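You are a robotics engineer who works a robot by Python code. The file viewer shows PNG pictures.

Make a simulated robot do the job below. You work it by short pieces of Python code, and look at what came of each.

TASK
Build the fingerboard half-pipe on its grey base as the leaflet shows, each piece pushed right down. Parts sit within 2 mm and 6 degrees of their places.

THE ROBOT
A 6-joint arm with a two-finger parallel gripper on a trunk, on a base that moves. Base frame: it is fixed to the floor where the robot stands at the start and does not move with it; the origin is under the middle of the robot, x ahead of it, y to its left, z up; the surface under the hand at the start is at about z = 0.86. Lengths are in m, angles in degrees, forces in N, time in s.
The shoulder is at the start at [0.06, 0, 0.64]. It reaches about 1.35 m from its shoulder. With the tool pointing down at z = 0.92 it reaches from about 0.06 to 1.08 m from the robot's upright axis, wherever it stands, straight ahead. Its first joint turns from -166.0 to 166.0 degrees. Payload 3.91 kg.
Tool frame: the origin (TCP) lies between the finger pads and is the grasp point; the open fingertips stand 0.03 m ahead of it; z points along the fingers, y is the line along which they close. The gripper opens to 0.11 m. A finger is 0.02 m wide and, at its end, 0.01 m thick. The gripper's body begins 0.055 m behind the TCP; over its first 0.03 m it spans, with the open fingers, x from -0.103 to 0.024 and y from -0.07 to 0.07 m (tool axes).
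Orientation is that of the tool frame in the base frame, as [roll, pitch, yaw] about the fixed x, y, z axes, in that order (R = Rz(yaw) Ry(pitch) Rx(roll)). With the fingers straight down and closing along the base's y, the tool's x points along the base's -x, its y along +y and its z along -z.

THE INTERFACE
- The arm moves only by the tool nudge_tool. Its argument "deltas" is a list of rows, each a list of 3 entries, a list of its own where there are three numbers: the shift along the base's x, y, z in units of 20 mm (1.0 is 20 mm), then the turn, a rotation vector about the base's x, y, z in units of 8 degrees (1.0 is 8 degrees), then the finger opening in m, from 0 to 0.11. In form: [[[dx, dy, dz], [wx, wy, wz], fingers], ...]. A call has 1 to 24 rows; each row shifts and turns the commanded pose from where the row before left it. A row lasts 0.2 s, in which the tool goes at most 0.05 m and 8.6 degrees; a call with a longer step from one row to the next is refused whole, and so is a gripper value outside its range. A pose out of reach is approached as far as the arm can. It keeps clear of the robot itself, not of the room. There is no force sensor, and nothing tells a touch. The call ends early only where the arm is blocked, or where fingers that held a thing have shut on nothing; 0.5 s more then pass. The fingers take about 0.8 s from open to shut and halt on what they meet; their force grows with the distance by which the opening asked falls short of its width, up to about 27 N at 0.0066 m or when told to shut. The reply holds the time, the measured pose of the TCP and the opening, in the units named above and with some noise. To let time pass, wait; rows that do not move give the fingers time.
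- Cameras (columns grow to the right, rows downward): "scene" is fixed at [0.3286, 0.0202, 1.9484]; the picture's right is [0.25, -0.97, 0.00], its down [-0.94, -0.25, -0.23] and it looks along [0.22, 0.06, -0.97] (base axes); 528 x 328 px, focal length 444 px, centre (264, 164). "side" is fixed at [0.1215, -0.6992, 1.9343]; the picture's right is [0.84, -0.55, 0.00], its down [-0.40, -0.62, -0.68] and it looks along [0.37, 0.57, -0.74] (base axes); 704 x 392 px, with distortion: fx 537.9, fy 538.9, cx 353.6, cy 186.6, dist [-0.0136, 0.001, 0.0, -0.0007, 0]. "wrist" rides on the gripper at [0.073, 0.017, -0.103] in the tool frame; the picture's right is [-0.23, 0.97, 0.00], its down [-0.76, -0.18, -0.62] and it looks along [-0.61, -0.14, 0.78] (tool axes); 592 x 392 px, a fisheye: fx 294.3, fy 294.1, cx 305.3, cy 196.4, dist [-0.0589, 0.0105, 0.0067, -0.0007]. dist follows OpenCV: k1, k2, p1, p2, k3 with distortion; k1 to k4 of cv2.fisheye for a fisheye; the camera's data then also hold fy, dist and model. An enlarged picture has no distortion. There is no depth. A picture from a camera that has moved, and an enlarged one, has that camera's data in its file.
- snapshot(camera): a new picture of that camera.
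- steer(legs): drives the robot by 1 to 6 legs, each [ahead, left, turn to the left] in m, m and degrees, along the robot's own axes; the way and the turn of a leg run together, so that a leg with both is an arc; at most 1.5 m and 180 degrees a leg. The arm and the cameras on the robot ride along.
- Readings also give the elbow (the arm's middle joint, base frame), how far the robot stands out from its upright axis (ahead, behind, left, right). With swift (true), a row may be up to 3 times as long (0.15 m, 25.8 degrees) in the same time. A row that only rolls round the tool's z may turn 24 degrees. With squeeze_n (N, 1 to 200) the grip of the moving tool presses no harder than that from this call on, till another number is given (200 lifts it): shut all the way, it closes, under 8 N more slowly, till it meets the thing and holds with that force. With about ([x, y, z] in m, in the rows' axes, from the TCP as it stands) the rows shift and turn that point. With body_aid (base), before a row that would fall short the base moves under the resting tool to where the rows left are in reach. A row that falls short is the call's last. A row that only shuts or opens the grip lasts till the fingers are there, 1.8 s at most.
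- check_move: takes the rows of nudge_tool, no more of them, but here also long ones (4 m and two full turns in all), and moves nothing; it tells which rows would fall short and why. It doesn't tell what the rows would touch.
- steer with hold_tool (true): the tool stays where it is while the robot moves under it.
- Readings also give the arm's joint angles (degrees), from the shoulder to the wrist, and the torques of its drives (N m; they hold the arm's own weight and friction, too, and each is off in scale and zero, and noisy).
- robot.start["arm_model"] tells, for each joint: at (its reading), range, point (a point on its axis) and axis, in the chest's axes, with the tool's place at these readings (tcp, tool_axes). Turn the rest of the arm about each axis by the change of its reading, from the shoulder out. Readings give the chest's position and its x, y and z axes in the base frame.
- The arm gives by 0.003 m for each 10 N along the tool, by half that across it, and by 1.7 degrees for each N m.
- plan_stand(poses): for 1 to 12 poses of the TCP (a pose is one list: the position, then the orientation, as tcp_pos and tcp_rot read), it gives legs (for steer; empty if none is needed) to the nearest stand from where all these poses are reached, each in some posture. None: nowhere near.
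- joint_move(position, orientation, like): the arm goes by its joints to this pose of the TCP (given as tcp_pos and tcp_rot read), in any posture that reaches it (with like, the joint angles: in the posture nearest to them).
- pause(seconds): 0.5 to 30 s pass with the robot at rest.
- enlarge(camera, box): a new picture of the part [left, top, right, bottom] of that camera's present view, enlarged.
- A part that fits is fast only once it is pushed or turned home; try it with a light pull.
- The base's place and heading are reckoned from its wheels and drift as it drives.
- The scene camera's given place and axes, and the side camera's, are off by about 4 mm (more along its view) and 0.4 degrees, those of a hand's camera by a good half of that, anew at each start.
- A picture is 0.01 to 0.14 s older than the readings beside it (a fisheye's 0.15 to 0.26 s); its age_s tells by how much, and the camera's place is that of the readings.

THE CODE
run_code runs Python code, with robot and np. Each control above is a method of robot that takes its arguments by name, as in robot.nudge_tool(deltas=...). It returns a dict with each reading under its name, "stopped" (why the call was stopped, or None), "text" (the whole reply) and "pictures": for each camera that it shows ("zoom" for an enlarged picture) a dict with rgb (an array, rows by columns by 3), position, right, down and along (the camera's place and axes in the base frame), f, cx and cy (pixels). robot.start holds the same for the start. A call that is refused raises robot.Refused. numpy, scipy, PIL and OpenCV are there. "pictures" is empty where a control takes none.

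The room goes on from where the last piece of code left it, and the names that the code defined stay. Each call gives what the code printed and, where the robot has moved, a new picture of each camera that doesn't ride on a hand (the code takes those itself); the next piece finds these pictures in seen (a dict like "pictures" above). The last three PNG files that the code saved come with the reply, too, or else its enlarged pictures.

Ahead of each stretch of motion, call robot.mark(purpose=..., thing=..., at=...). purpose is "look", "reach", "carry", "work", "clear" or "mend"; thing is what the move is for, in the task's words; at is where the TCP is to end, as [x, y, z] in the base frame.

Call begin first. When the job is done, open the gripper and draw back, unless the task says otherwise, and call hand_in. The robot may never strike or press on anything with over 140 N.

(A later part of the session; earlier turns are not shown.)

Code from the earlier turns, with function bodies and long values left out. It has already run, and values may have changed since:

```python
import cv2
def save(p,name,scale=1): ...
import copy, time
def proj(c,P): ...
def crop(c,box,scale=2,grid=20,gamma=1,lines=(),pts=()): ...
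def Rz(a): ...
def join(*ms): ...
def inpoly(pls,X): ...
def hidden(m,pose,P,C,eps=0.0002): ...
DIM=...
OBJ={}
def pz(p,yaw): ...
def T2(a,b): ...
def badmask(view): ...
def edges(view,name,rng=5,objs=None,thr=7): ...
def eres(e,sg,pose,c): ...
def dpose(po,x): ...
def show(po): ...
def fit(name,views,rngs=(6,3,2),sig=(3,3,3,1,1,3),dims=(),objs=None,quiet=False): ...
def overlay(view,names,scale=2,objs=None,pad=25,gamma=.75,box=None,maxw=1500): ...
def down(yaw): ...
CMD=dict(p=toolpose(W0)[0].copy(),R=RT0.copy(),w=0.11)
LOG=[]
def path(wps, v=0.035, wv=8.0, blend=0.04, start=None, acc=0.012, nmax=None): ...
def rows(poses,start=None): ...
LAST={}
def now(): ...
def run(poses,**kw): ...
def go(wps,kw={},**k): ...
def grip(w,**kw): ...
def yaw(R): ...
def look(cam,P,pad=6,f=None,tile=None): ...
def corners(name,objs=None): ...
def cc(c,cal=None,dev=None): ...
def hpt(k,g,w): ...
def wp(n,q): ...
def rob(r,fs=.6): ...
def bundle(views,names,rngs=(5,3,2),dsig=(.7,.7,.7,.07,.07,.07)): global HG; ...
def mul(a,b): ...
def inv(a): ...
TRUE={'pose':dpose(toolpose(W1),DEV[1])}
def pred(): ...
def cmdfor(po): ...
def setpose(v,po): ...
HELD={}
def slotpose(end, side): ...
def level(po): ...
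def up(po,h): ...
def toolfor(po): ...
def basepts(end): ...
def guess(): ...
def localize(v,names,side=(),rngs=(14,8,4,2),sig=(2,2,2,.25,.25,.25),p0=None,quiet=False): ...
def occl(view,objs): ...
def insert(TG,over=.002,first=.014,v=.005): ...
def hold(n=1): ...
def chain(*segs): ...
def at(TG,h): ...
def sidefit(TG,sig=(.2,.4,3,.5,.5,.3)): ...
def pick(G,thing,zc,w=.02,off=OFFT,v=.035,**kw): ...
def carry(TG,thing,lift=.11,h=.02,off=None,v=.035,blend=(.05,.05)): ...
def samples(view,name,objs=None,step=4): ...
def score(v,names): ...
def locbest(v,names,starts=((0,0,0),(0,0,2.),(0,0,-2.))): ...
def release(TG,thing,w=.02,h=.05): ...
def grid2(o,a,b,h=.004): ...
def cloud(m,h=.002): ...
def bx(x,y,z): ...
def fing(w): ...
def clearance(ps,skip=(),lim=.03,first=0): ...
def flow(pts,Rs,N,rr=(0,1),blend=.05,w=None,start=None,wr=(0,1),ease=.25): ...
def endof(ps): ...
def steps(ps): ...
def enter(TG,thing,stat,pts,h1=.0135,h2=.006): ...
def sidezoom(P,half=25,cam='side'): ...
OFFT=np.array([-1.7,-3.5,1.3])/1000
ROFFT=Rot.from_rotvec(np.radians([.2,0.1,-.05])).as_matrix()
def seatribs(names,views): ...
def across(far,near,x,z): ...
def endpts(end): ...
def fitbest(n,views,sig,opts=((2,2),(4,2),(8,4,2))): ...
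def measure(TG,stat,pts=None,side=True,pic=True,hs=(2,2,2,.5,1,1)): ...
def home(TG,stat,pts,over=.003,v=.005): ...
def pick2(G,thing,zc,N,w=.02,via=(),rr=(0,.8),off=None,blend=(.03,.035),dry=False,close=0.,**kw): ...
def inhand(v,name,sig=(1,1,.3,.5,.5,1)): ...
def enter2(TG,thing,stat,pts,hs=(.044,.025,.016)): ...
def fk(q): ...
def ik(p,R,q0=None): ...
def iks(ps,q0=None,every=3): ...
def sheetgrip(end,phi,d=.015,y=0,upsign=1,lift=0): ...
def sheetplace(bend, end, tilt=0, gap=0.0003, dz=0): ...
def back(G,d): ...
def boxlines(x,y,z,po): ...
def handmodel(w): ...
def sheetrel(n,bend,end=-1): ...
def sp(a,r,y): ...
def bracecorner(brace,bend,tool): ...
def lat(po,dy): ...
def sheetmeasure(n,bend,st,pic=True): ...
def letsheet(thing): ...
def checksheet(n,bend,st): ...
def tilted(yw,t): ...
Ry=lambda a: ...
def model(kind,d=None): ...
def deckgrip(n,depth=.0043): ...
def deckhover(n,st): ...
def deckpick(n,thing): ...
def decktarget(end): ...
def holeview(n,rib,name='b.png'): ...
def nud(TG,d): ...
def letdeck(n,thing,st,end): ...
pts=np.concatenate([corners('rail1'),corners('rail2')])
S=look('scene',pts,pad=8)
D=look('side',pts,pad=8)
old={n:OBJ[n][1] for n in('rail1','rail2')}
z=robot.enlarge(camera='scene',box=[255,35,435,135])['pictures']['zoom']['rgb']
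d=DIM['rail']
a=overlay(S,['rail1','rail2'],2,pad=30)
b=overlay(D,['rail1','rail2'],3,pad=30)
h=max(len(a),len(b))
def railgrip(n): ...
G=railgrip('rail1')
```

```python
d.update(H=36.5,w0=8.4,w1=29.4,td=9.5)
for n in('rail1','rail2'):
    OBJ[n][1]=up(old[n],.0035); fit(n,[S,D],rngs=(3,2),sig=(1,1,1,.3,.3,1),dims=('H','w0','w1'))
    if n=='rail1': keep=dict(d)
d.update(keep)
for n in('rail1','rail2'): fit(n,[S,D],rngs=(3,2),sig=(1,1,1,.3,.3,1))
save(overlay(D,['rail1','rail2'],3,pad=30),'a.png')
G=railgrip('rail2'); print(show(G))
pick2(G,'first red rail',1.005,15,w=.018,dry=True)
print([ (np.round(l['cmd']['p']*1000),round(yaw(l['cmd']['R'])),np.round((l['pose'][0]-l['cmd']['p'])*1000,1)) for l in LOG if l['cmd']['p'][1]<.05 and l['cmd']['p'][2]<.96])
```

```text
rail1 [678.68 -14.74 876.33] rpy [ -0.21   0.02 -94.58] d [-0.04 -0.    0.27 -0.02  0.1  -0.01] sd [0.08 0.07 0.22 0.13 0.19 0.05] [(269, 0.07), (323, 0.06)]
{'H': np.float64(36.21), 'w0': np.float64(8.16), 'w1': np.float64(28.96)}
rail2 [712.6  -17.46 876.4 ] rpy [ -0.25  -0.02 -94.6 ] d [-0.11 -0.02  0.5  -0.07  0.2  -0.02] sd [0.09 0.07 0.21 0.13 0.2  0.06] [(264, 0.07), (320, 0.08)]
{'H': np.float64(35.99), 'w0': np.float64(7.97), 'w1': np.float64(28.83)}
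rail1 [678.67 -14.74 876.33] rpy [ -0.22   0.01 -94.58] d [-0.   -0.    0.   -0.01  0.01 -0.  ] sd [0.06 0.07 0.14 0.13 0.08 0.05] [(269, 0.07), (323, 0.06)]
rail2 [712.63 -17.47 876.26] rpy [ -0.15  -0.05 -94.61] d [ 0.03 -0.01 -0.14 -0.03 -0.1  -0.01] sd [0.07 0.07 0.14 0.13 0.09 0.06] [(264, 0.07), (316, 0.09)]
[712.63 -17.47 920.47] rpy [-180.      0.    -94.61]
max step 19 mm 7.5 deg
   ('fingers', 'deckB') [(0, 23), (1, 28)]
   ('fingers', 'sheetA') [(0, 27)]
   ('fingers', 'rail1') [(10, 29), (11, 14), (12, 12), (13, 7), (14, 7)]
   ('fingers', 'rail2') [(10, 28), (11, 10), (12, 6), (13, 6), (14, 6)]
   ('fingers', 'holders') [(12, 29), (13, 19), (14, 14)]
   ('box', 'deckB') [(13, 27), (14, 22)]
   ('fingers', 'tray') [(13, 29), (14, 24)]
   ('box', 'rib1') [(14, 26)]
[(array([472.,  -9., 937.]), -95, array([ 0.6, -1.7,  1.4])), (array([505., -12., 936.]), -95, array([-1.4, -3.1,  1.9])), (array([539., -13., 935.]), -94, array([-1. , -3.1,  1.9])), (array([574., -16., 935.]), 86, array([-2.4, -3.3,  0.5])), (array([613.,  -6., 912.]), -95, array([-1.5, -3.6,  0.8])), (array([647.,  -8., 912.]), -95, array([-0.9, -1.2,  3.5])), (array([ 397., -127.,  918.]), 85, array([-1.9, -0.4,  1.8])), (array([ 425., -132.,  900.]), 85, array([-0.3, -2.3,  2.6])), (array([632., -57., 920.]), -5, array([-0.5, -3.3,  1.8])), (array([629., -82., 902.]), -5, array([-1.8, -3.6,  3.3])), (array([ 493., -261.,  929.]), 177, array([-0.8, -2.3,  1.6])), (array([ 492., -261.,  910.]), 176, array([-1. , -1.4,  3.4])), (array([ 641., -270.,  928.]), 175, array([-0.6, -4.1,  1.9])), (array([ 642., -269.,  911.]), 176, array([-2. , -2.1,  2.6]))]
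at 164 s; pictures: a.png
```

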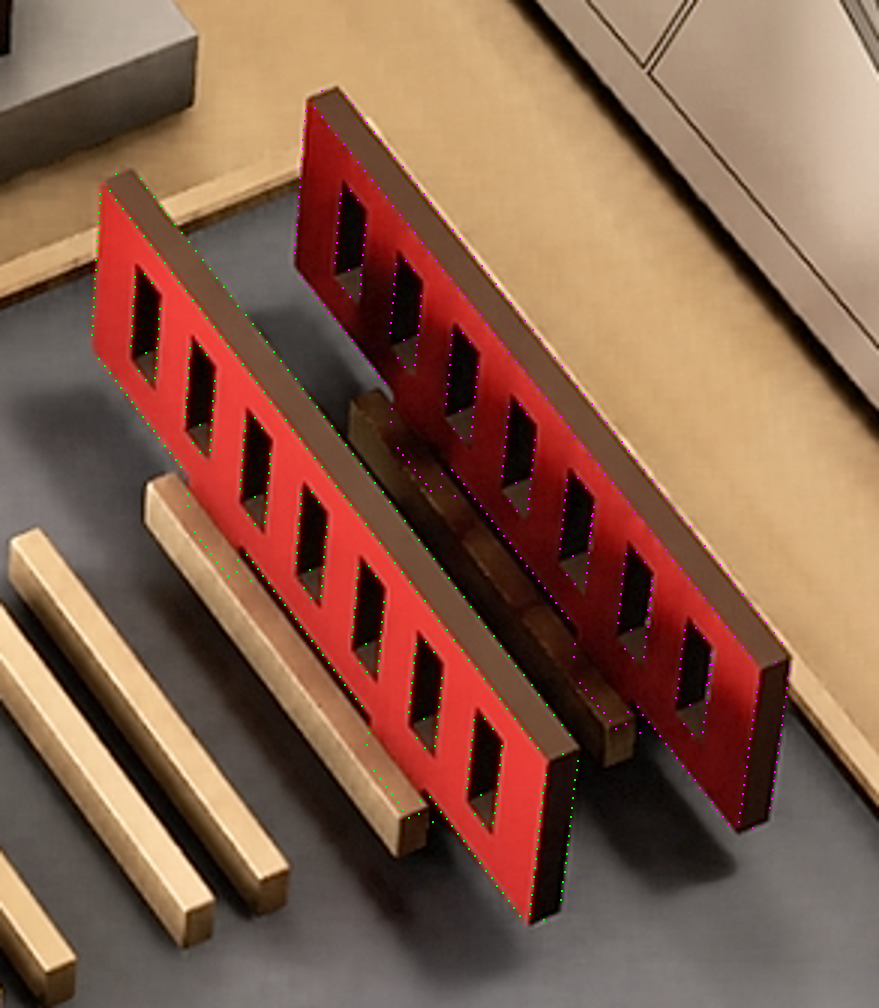

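```python
d['td']=10.
pick2(G,'first red rail',1.005,15,w=.018,squeeze_n=200)
W=look('wrist',np.concatenate([corners('rail1'),corners('rail2')])); 
locbest(W,['rail1']); localize(W,['rail1'],p0=TRUE['pose'],rngs=(2,)); print('rel to G',show(mul(inv(G),TRUE['pose'])))
inhand(W,'rail2'); HELD['hs']=(2,2,.2,.5,.5,1)
save(overlay(W,['rail2','rail1'],maxw=1000,pad=80),'a.png')
save(crop(sidezoom(G[0],45),[0,0,704,390],2,0,.7),'b.png')
```

```text
max step 19 mm 7.5 deg
t 167.7 n 16 cmd [714.3 -14.  919.2] cam-cmd [-1.3  -4.08  1.8 ] [ 0.27  0.15 -0.13] read-cmd [-2.2 -4.8  3.8] w 0.0041 
   q [1.6, 6.0, 0.0, 98.7, 0.0, 75.2, -87.0] tq [-1.17, -22.89, 1.42, -19.39, -0.22, -0.11, -0.28]
tool [712.03 -18.09 920.23] rpy [179.79   0.09 -94.69] true-cmd [-2.3  -4.12  1.06] [ 0.31  0.3  -0.14] sd [0.05 0.06 0.3  0.11 0.06 0.03] [(577, 0.05)]
rel to G [0.67 0.55 0.24] rpy [-0.21 -0.09  0.09]
in hand [-0.59 -0.13 43.65] rpy [-179.48    0.13   -0.09]
at 168 s; pictures: scene, side, a.png, b.png
```

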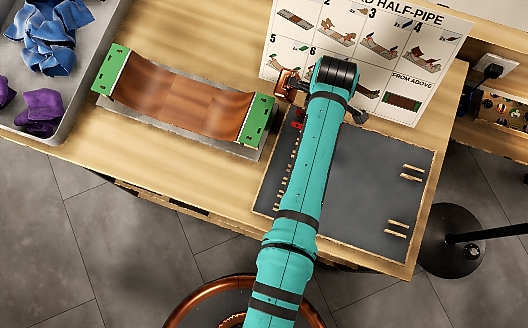

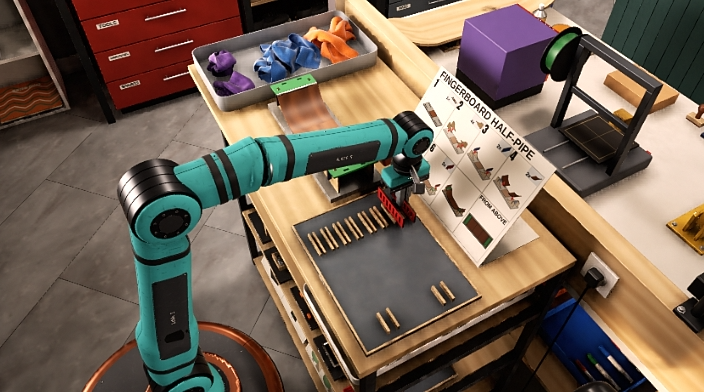

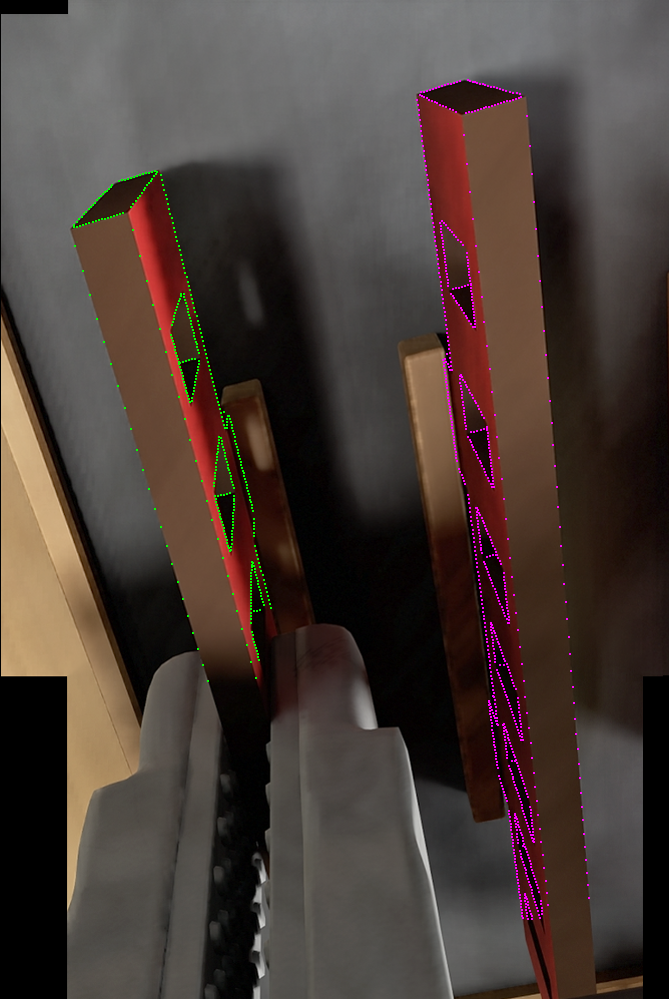

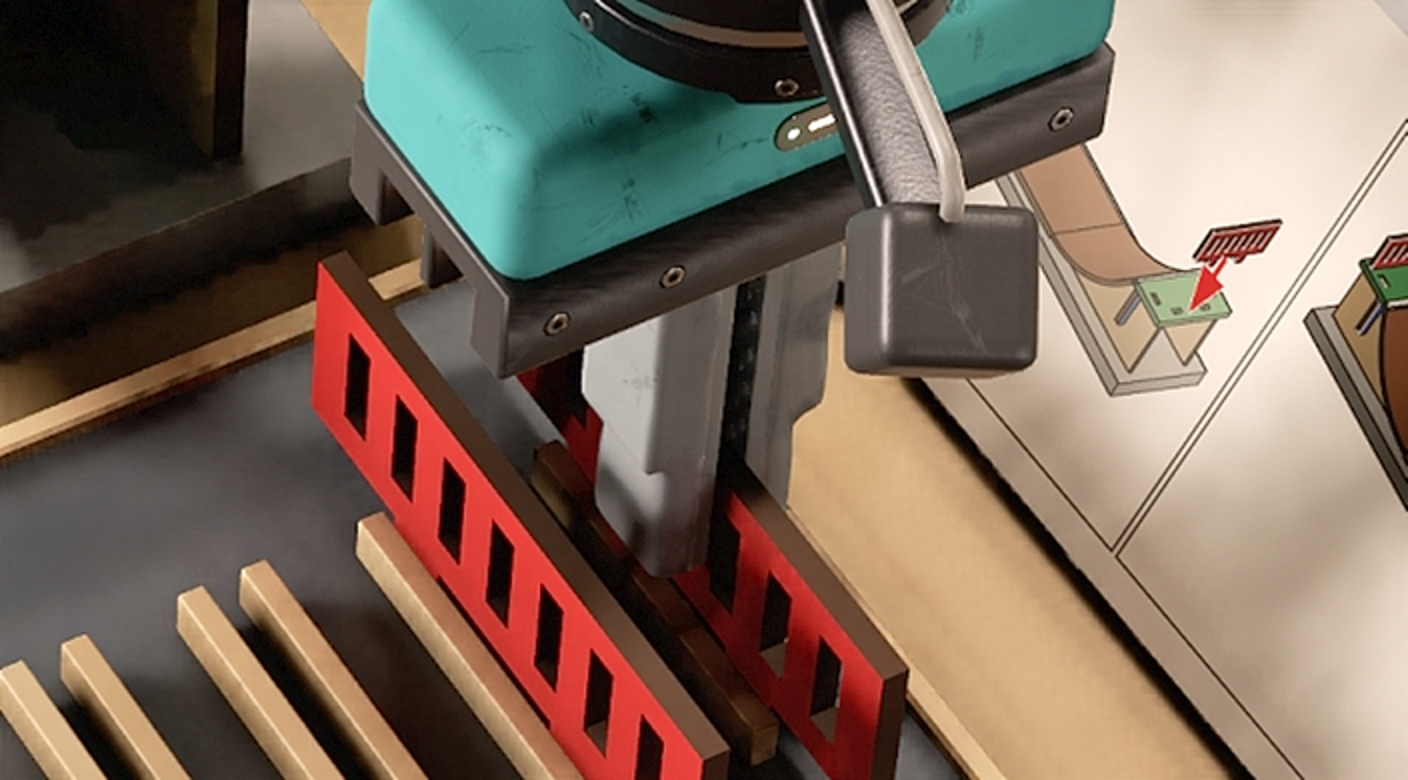

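```python
L=[(l['pose'][0]-l['cmd']['p'])*1000 for l in LOG if l['cmd']['p'][1]>.47 and abs(abs(yaw(l['cmd']['R']))-175)<8]
print(np.round(L,1), np.round(np.median(L,0),2))
L2=[(l['pose'][0]-l['cmd']['p'])*1000 for l in LOG if .1<l['cmd']['p'][1]<.16 and abs(abs(yaw(l['cmd']['R']))-175)<8]
print(np.round(np.median(L2,0),2))
def railtarget(dk,end):
    p,R=OBJ[dk][1]; y=yaw(R); q=p+Rz(y)@np.array([DIM['deck']['ru']/1000,0,0]); q[2]=.9459
    return (q,Rz(y+90*end))
TG=railtarget('deckA',1); print(show(TG)); T=toolfor(up(TG,.017)); print(show(T))
offL=np.median(L,0)/1000; offL[2]=.0016
cp=T[0]-offL; cR=down(yaw(T[1])+.2)
ps=flow([np.r_[CMD['p'][:2],1.035],np.r_[cp[:2],1.04],cp],[cR],24,blend=[.04,.028],rr=(.3,.88))
print(steps(ps)); clearance(ps)
print(np.round([p[0] for p in ps],3))
```

```text
[[-1.5 -0.1  2.5]
 [-2.3 -1.   3.7]
 [-1.7 -1.8  5.4]
 [-0.8 -2.6  1.7]
 [-1.8 -2.3  2.8]
 [-2.3 -3.   2.6]
 [-3.  -3.1  2.3]
 [-2.3 -3.2  4.9]
 [-1.1 -2.6  2.4]] [-1.76 -2.58  2.65]
[-0.9  -3.16  2.64]
[686.82 517.44 945.9 ] rpy [  0.     0.   175.18]
[ 686.11  517.23 1006.54] rpy [179.48   0.12 175.09]
max step 34 mm 6.5 deg
   ('box', 'deckB') [(0, 29)]
   ('fingers', 'holders') [(0, 21)]
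   ('fingers', 'rail1') [(0, 14), (1, 18), (2, 24)]
   ('held', 'tray') [(0, 7), (1, 19)]
   ('held', 'table') [(0, 13), (1, 26)]
   ('held', 'holders') [(0, 0), (1, 10), (2, 28)]
   ('held', 'rail1') [(0, 28), (1, 28), (2, 28)]
   ('held', 'rib4') [(21, 29), (22, 20), (23, 16)]
   ('held', 'deckA') [(21, 25), (22, 12), (23, 6)]
   ('held', 'rib3') [(22, 21), (23, 17)]
   ('fingers', 'deckA') [(23, 29)]
   ('held', 'brace2') [(23, 26)]
[[ 0.714 -0.014  0.926]
 [ 0.714 -0.014  0.939]
 [ 0.714 -0.014  0.957]
 [ 0.714 -0.014  0.981]
 [ 0.714 -0.012  1.01 ]
 [ 0.713  0.011  1.033]
 [ 0.711  0.045  1.036]
 [ 0.71   0.079  1.036]
 [ 0.708  0.113  1.036]
 [ 0.706  0.147  1.037]
 [ 0.705  0.181  1.037]
 [ 0.703  0.215  1.037]
 [ 0.701  0.249  1.037]
 [ 0.7    0.283  1.038]
 [ 0.698  0.317  1.038]
 [ 0.696  0.351  1.038]
 [ 0.695  0.385  1.039]
 [ 0.693  0.419  1.039]
 [ 0.691  0.453  1.039]
 [ 0.69   0.482  1.04 ]
 [ 0.689  0.506  1.037]
 [ 0.688  0.518  1.024]
 [ 0.688  0.52   1.012]
 [ 0.688  0.52   1.005]]
at 168 s; pictures: none, as the robot has not moved
```

```python
robot.mark(purpose='carry',thing='first red rail',at=toolfor(TG)[0].tolist())
run(ps+[ps[-1]]*3)
TRUE.update(pose=(CMD['p']+offL,CMD['R']),cmd=dict(CMD))
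st=['base','deckA','sheetB']; PT=np.concatenate([basepts(1),endpts(1),corners('deckA')])
measure(TG,st,PT); sidefit(TG,(2,.3,2,.3,.3,.3))
save(crop(sidezoom(TG[0]+[0,0,.02],30),[0,0,704,390],2,0,.6),'b.png')
```

```text
t 173.9 n 27 cmd [ 687.9  519.8 1004.9] cam-cmd [-1.82 -4.21  1.67] [-0.09 -0.23 -0.15] read-cmd [-2.4 -2.8  1.6] w 0.0039 
   q [-39.6, 21.2, 0.0, 69.5, -0.2, 89.0, 44.5] tq [-0.99, -32.14, 1.09, -20.2, -0.39, -0.34, -0.35]
wrist only [ 1.77  0.37 16.31] rpy [-0.06  0.12  0.07]
tool [ 684.36  517.19 1005.46] rpy [-179.97    0.16  175.22] true-cmd [-3.51 -2.62  0.52] [-0.04 -0.16 -0.06] sd [0.07 0.07 0.08 0.04 0.05 0.03] [(287, 0.17), (255, 0.45), (315, 0.23), (271, 0.36)]
in hand [-0.65  0.08 43.47] rpy [179.97   0.14  -0.03]
REL [ 1.65  0.39 16.1 ] rpy [-0.    0.02  0.08]
side only [ 1.32  0.34 16.09] rpy [-0.2  -0.01  0.04]
at 174 s; pictures: scene, side, a.png, b.png
```

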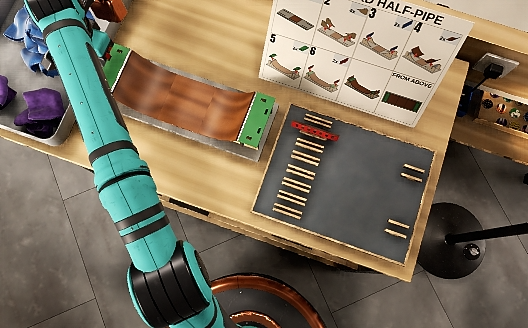

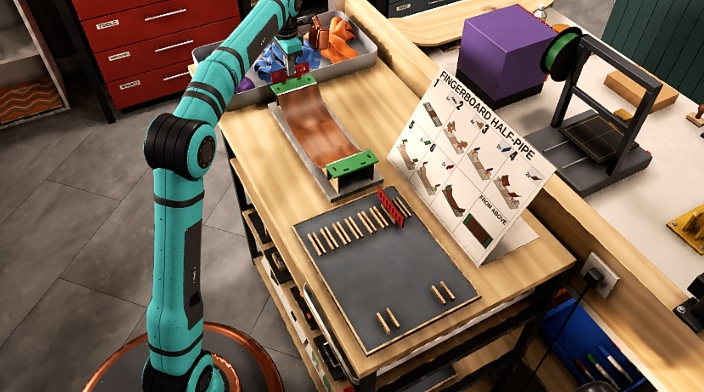

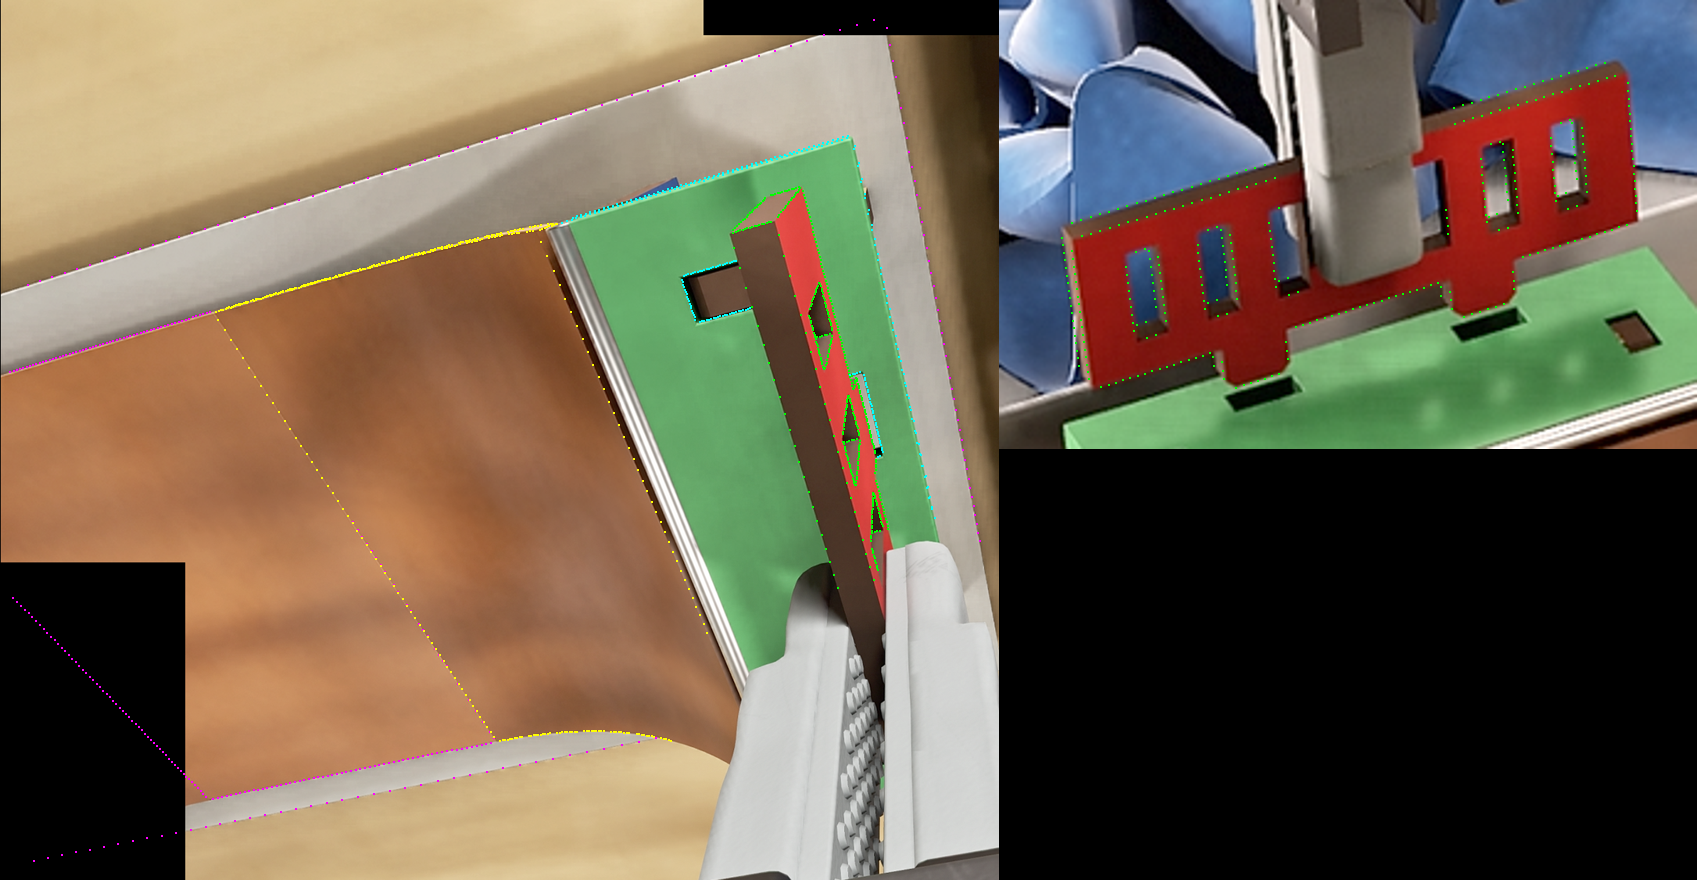

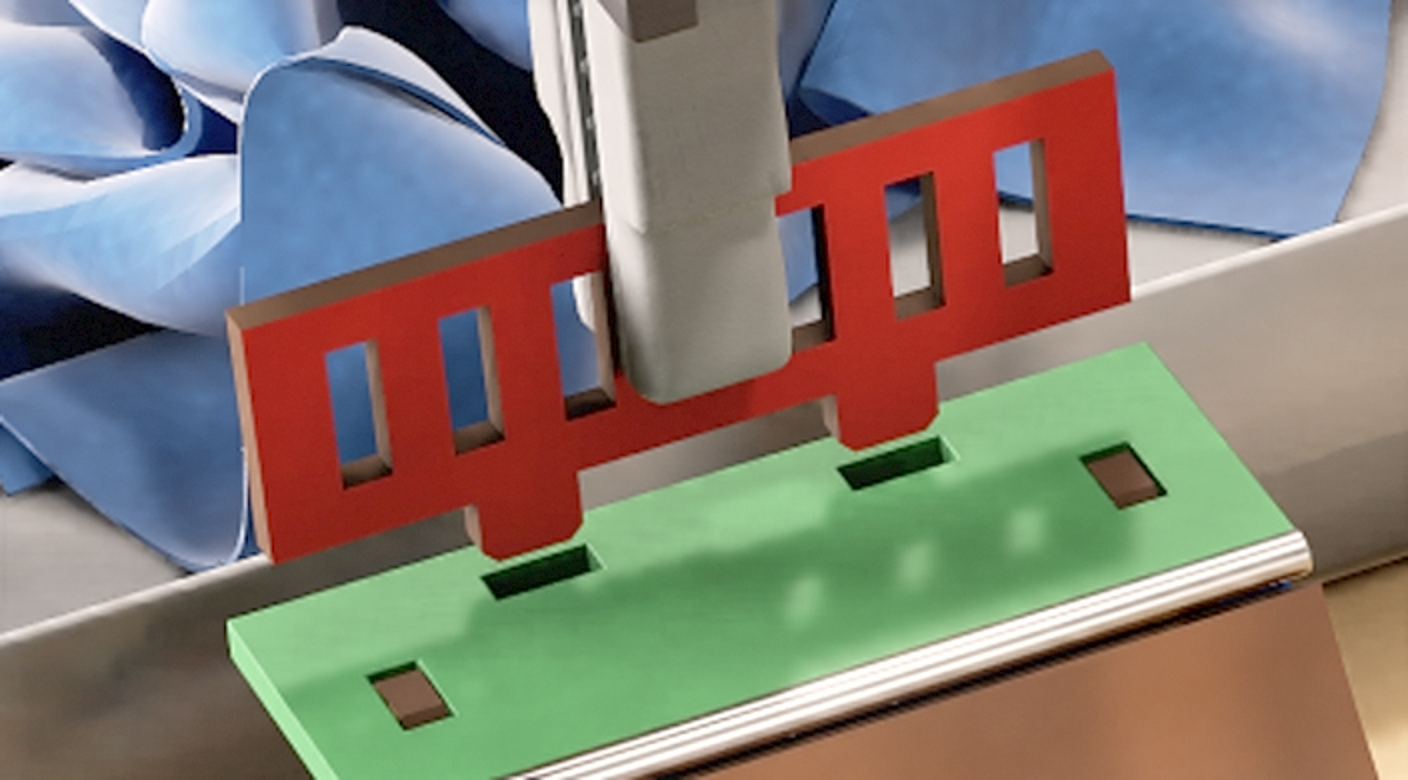

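```python
robot.mark(purpose='work',thing='first red rail',at=toolfor(TG)[0].tolist())
run(chain(([(nud(TG,[-1.5,-.4,-4.5]),None,None)],dict(v=.004,acc=.004)),2))
def railcheck(dk):
    r=measure(TG,st,PT); sidefit(TG,(2,.3,2,.3,.3,.3))
    o2=copy.deepcopy(OBJ); fit(dk,[LAST['W']]+LAST['D'],objs=o2,rngs=(4,2),sig=(1,1,.2,.1,.1,.5),quiet=True)
    p,R=o2[dk][1]; q=p+R@np.array([DIM['deck']['ru']/1000,0,0]); print('deck holes rel TG',np.round(TG[1].T@(q-TG[0])*1000,2),'yaw',round(yaw(R)-yaw(OBJ[dk][1][1]),2))
    save(crop(sidezoom(TG[0]+[0,0,.012],26),[0,0,704,390],2,0,.6),'b.png')
    W=LAST['W']; uv=proj(cc(W),mul(TG,pz([.025,0,0],0))[0])[0]; b=[uv[0]-90,uv[1]-100,uv[0]+90,uv[1]+100]
    save(np.hstack([overlay(W,[HELD['n'],dk],4,box=b,gamma=.6),crop(W,b,4,0,.6)]),'c.png')
    return r
r=railcheck('deckA')
```

```text
t 174.7 n 4 cmd [ 689.4  520.1 1000.4] cam-cmd [-3.62 -4.47  1.5 ] [-0.12 -0.15 -0.25] read-cmd [-2.6 -3.9  1. ] w 0.0039 
   q [-39.6, 21.2, 0.0, 69.8, -0.2, 88.6, 44.4] tq [-1.22, -32.32, 0.82, -19.97, -0.5, -0.34, -0.13]
wrist only [ 0.04  0.35 11.81] rpy [-0.04  0.02  0.05]
tool [ 686.08  517.04 1000.8 ] rpy [-179.94    0.14  175.21] true-cmd [-3.32 -3.05  0.35] [-0.07 -0.13 -0.07] sd [0.06 0.06 0.09 0.04 0.05 0.03] [(282, 0.18), (252, 0.39), (319, 0.31), (247, 0.33)]
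in hand [-0.64  0.08 43.43] rpy [179.96   0.15  -0.01]
REL [-0.05  0.42 11.47] rpy [ 0.02 -0.01  0.04]
side only [-0.31  0.38 11.45] rpy [-0.15 -0.01  0.04]
deck holes rel TG [-0.12  0.22  0.37] yaw -0.26
at 175 s; pictures: scene, side, a.png, b.png, c.png
```

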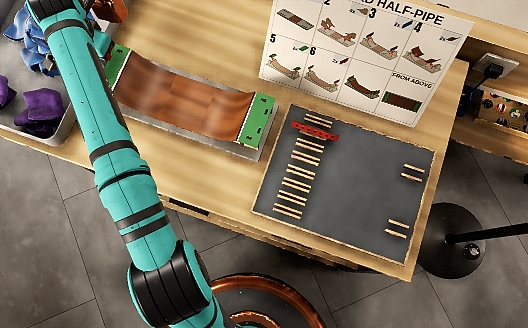

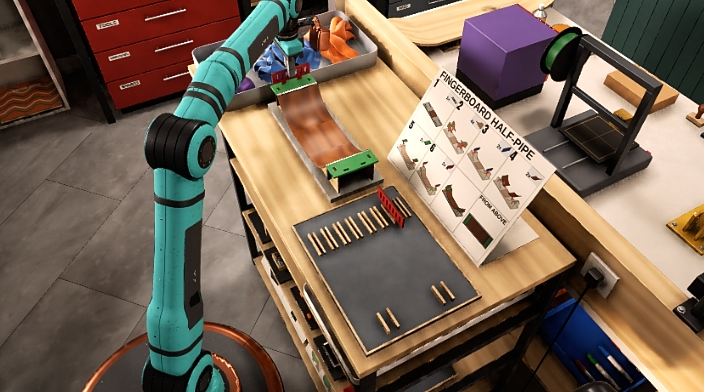

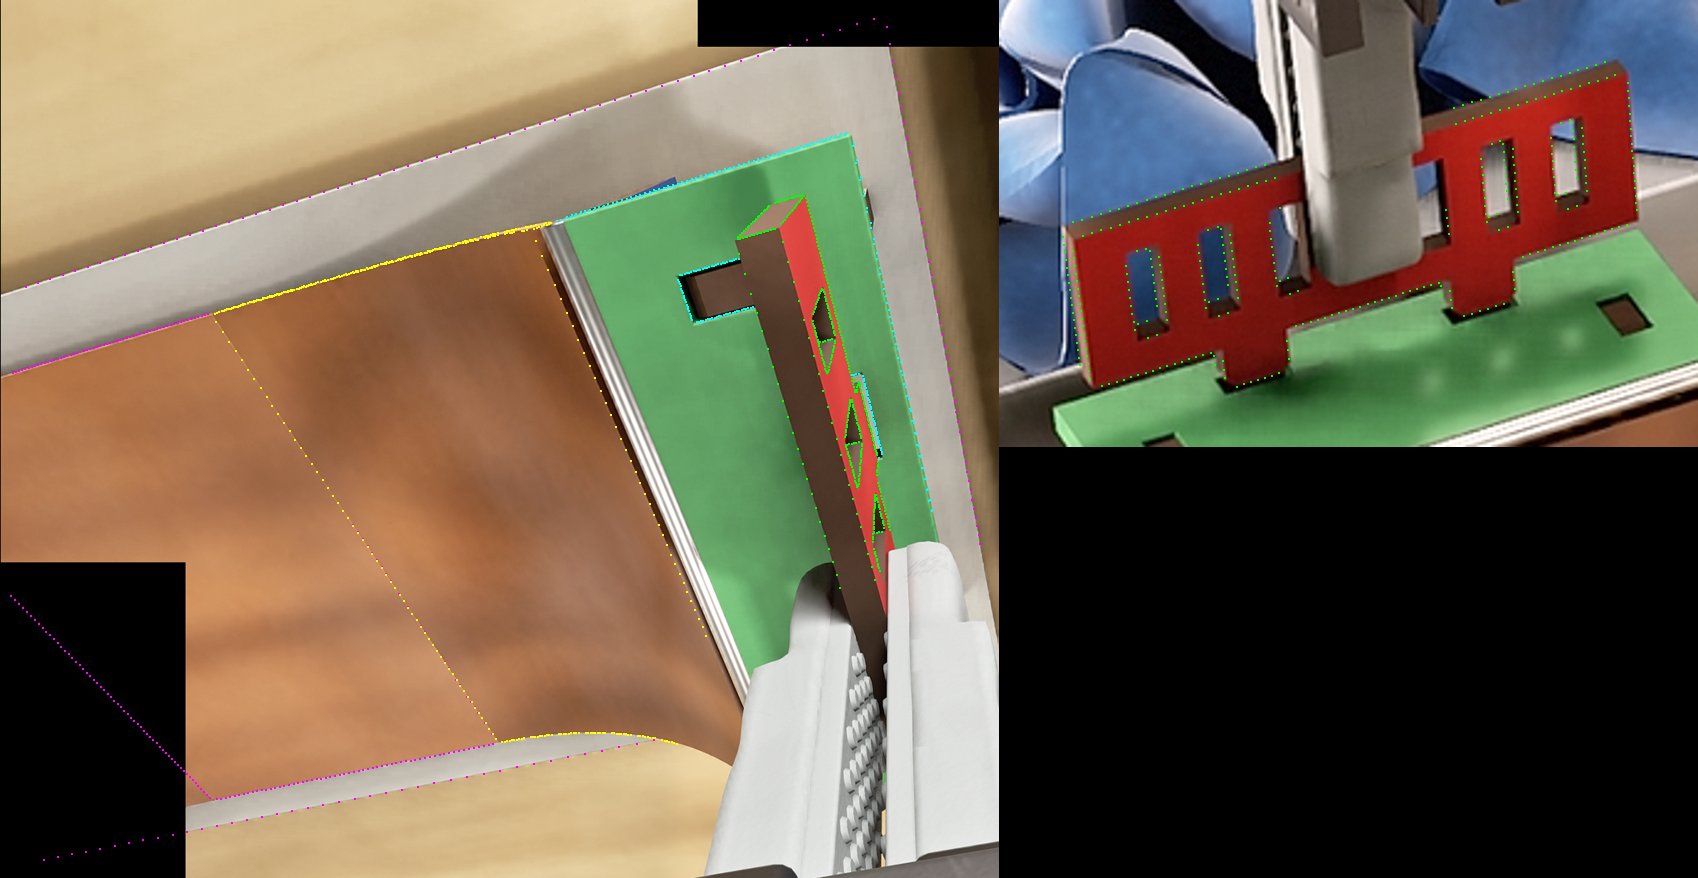

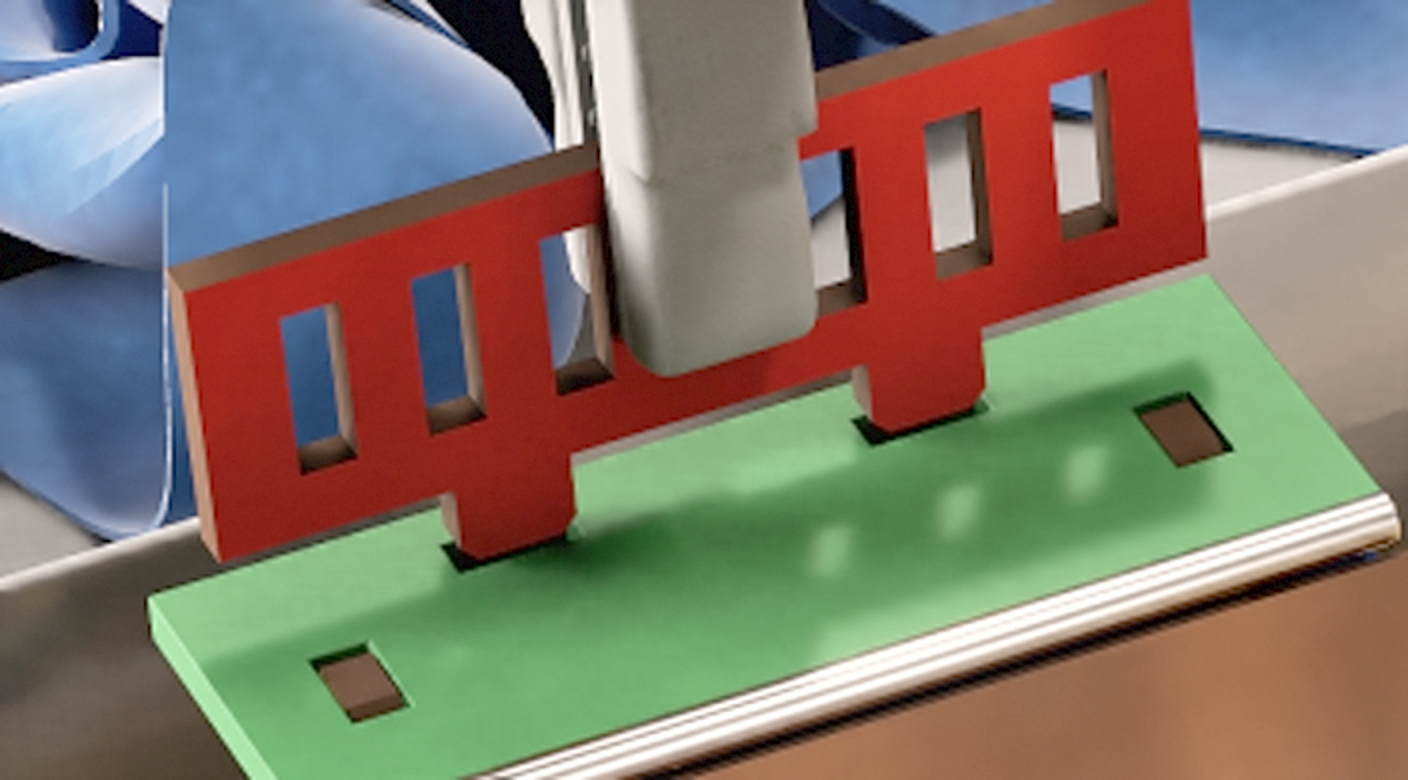

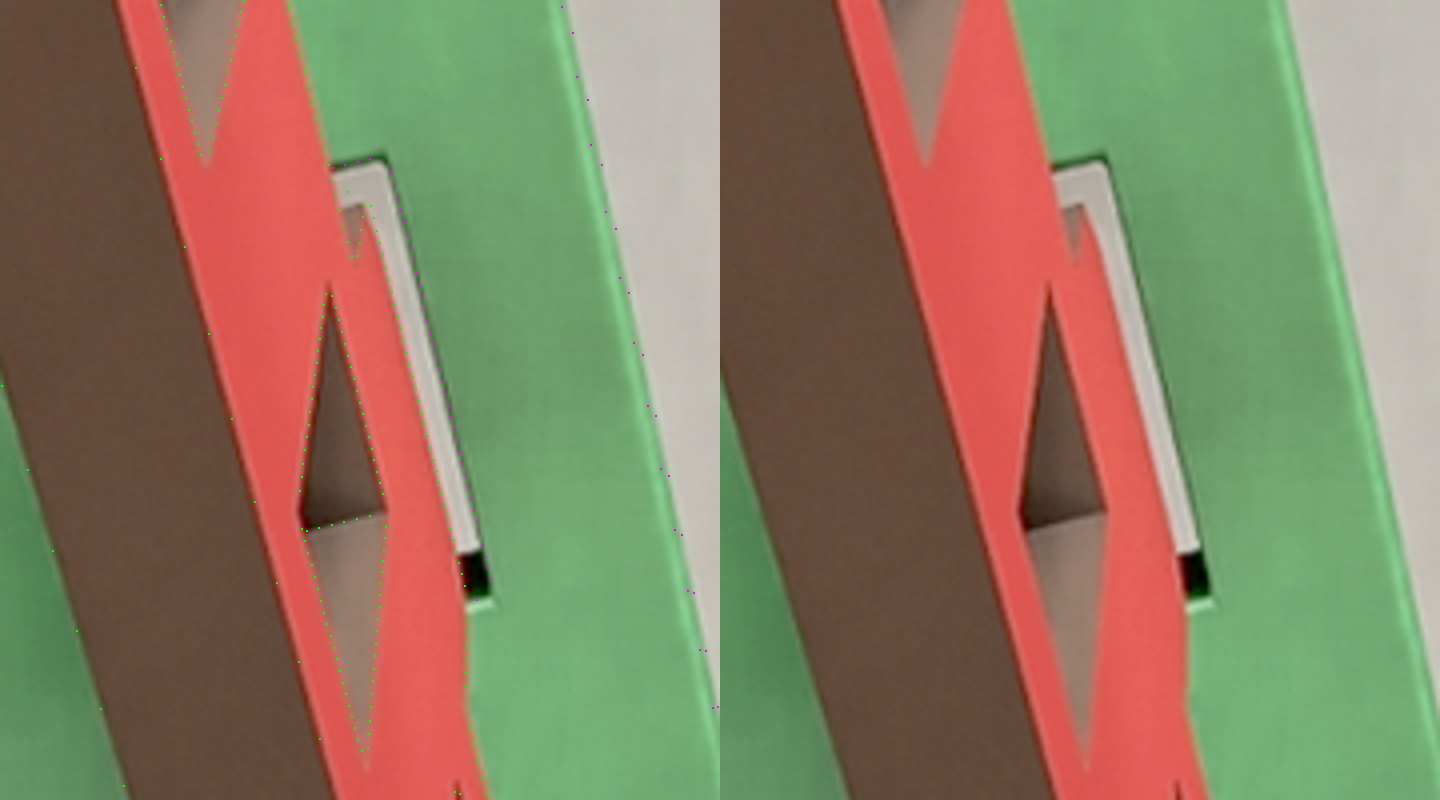

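```python
run(chain(([(nud(TG,[0,-.3,-5]),None,None)],dict(v=.0025,acc=.0025)),1))
r=railcheck('deckA')
```

```text
t 175.7 n 4 cmd [689.4 520.4 995.4] cam-cmd [-1.71 -3.55  2.32] [-0.11 -0.17 -0.26] read-cmd [-1.5 -3.6  2.5] w 0.0039 
   q [-39.5, 21.4, 0.0, 70.1, -0.2, 88.2, 44.4] tq [-0.76, -32.47, 0.89, -20.05, -0.62, -0.42, -0.24]
wrist only [-0.49 -0.37  8.34] rpy [-0.11  0.27  0.1 ]
tool [686.4  517.68 996.76] rpy [-179.89    0.45  175.24] true-cmd [-3.02 -2.71  1.32] [-0.15 -0.44 -0.05] sd [0.06 0.07 0.1  0.04 0.06 0.03] [(282, 0.2), (261, 0.48), (315, 0.3), (240, 0.97)]
in hand [-0.65  0.1  43.41] rpy [179.95   0.15  -0.02]
REL [-0.55 -0.21  7.46] rpy [0.07 0.3  0.08]
side only [-1.55 -0.33  7.2 ] rpy [-0.18 -0.01  0.02]
deck holes rel TG [-0.13  0.31  0.27] yaw -0.4
at 176 s; pictures: scene, side, a.png, b.png, c.png
```

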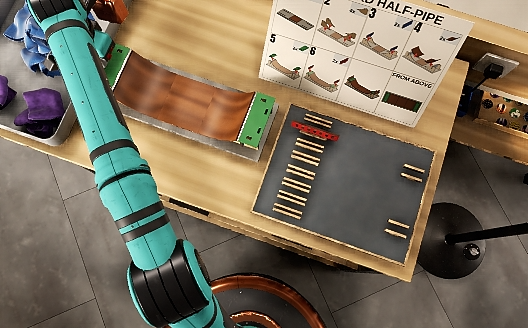

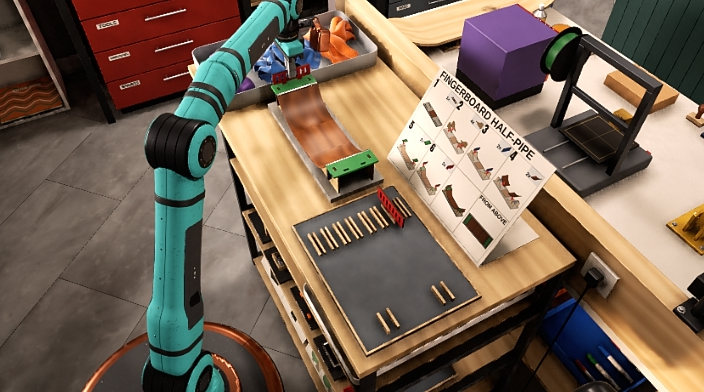

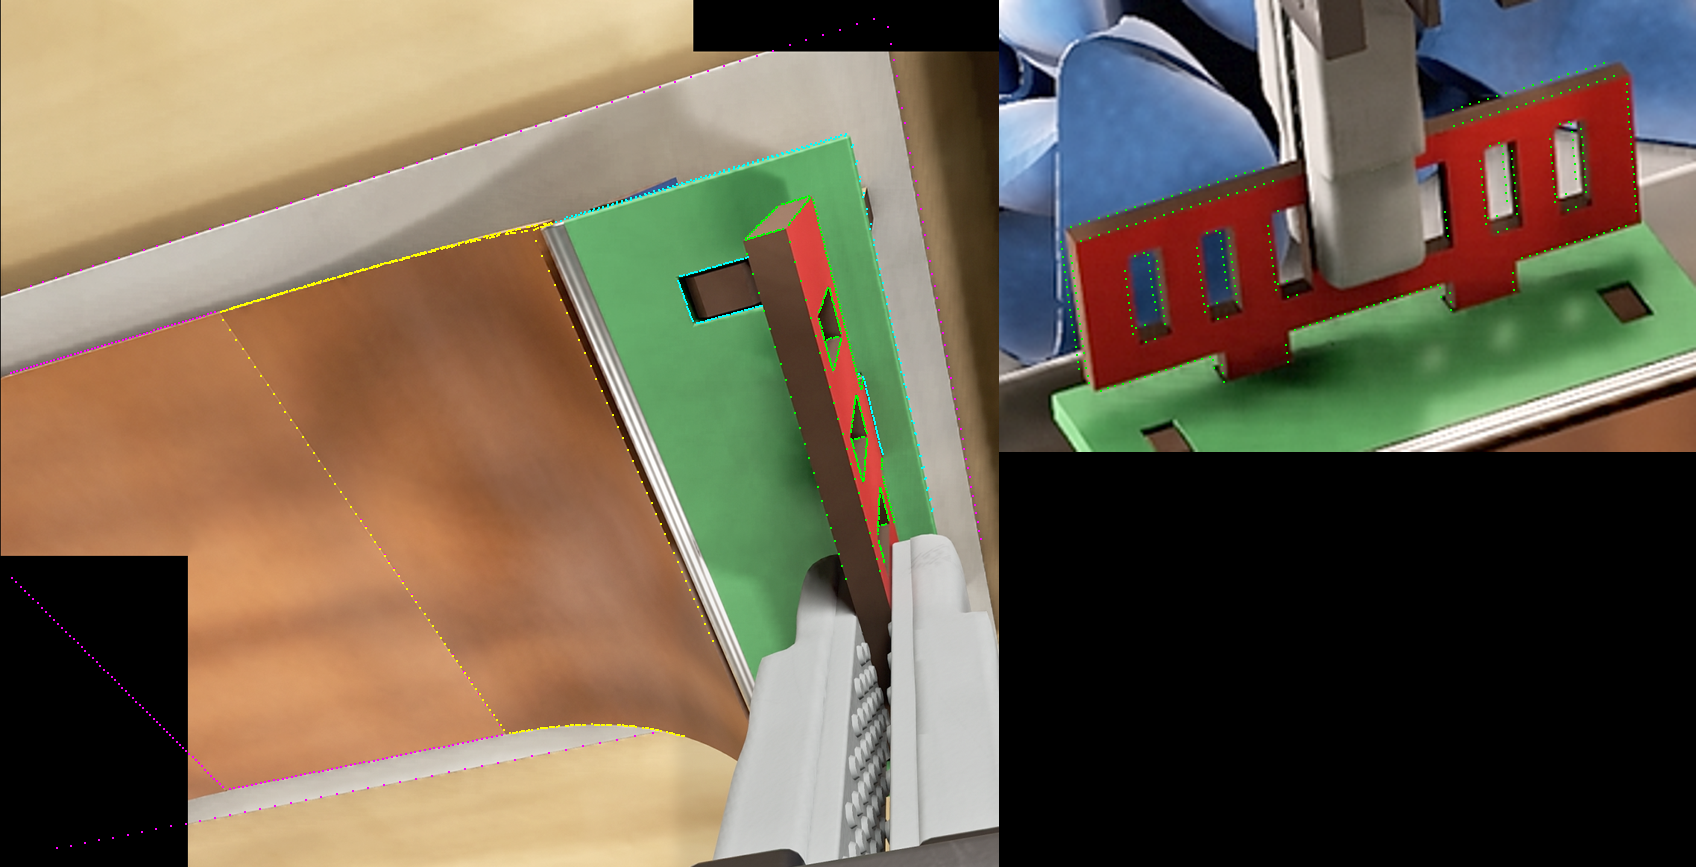

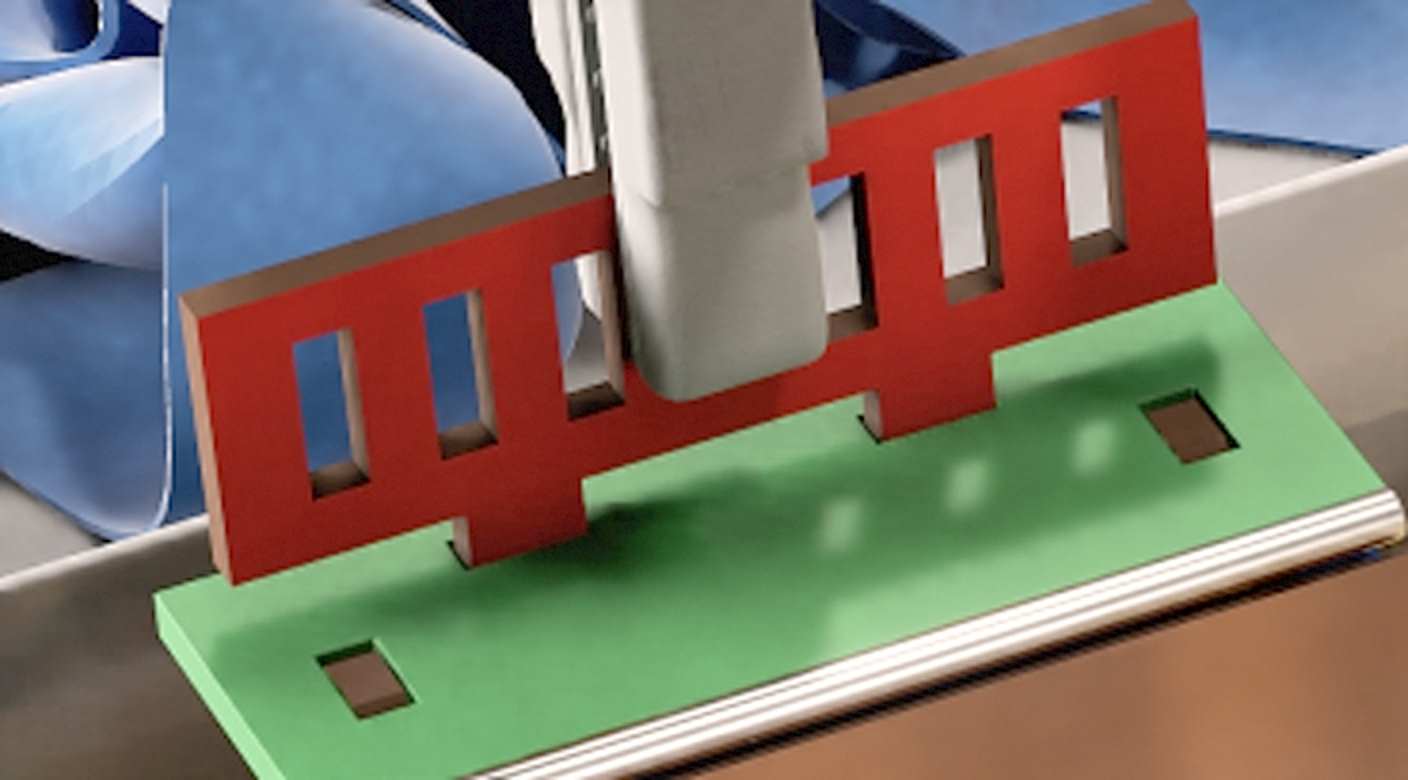

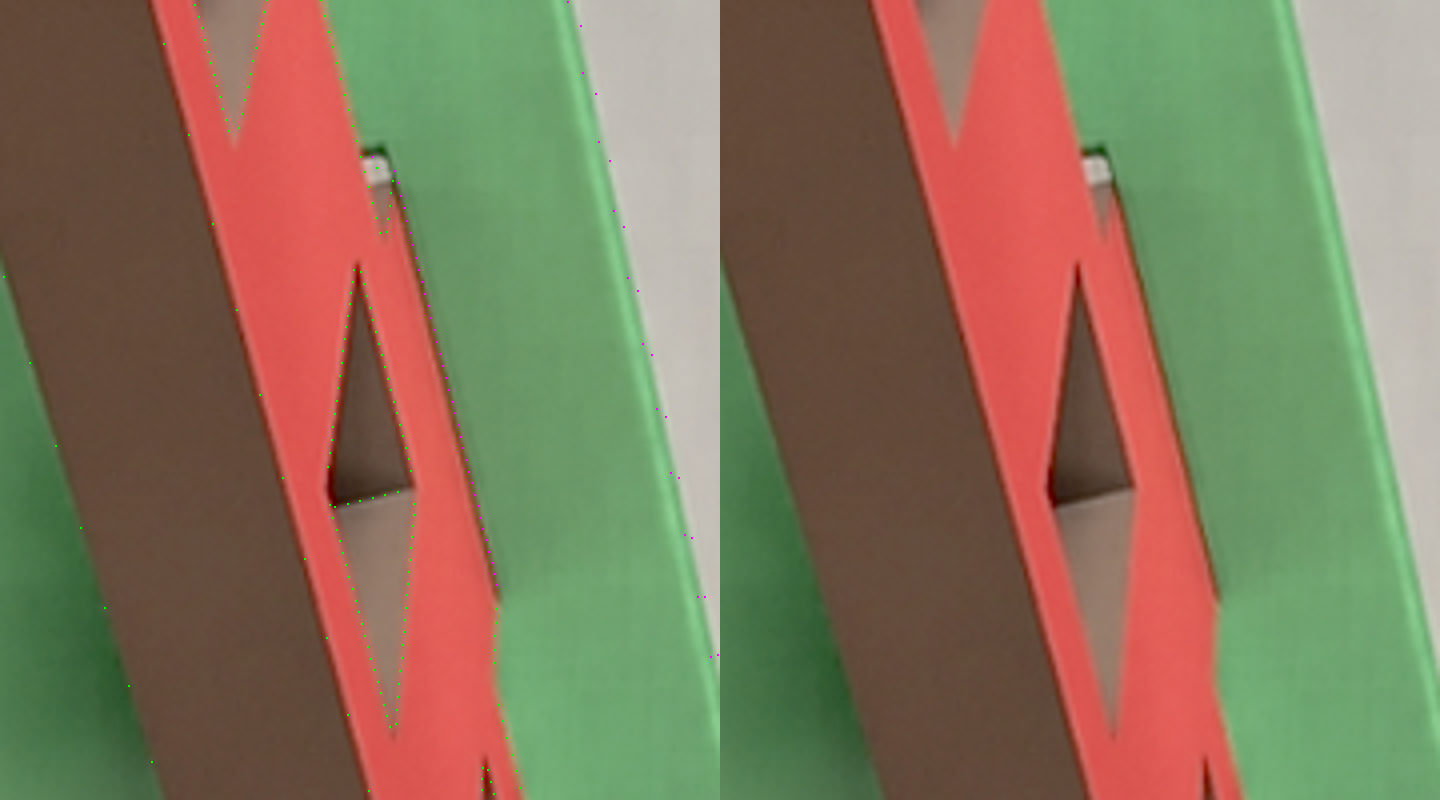

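```python
run(chain(([(nud(TG,[1.1,.3,-4]),None,None),(nud(TG,[1.1,.3,-10.2]),None,None)],dict(v=.004,acc=.004,blend=.001)),2))
r=railcheck('deckA')
```

```text
t 176.7 n 5 cmd [688.3 520.2 985.2] cam-cmd [-3.18 -3.25  3.71] [ 0.12 -0.16 -0.2 ] read-cmd [-1.7 -3.8  6. ] w 0.0039 
   q [-39.6, 21.2, 0.0, 71.1, 0.0, 87.3, 44.4] tq [-0.66, -28.77, 0.84, -16.73, -1.11, 0.01, -0.36]
wrist only [ 0.58 -0.42  0.89] rpy [-0.43 -0.19 -0.05]
tool [685.61 517.63 989.6 ] rpy [179.79  -0.01 175.13] true-cmd [-2.69 -2.55  4.36] [ 0.21 -0.01 -0.16] sd [0.05 0.06 0.08 0.03 0.04 0.02] [(285, 0.23), (280, 0.52), (323, 0.27), (247, 0.17)]
in hand [-0.65  0.11 43.41] rpy [179.92   0.14   0.01]
REL [ 0.58 -0.36  0.29] rpy [-0.29 -0.15 -0.06]
side only [ 0.65 -0.39  0.27] rpy [-0.5  -0.14 -0.  ]
deck holes rel TG [ 0.28 -0.08  0.29] yaw -0.05
at 177 s; pictures: scene, side, a.png, b.png, c.png
```

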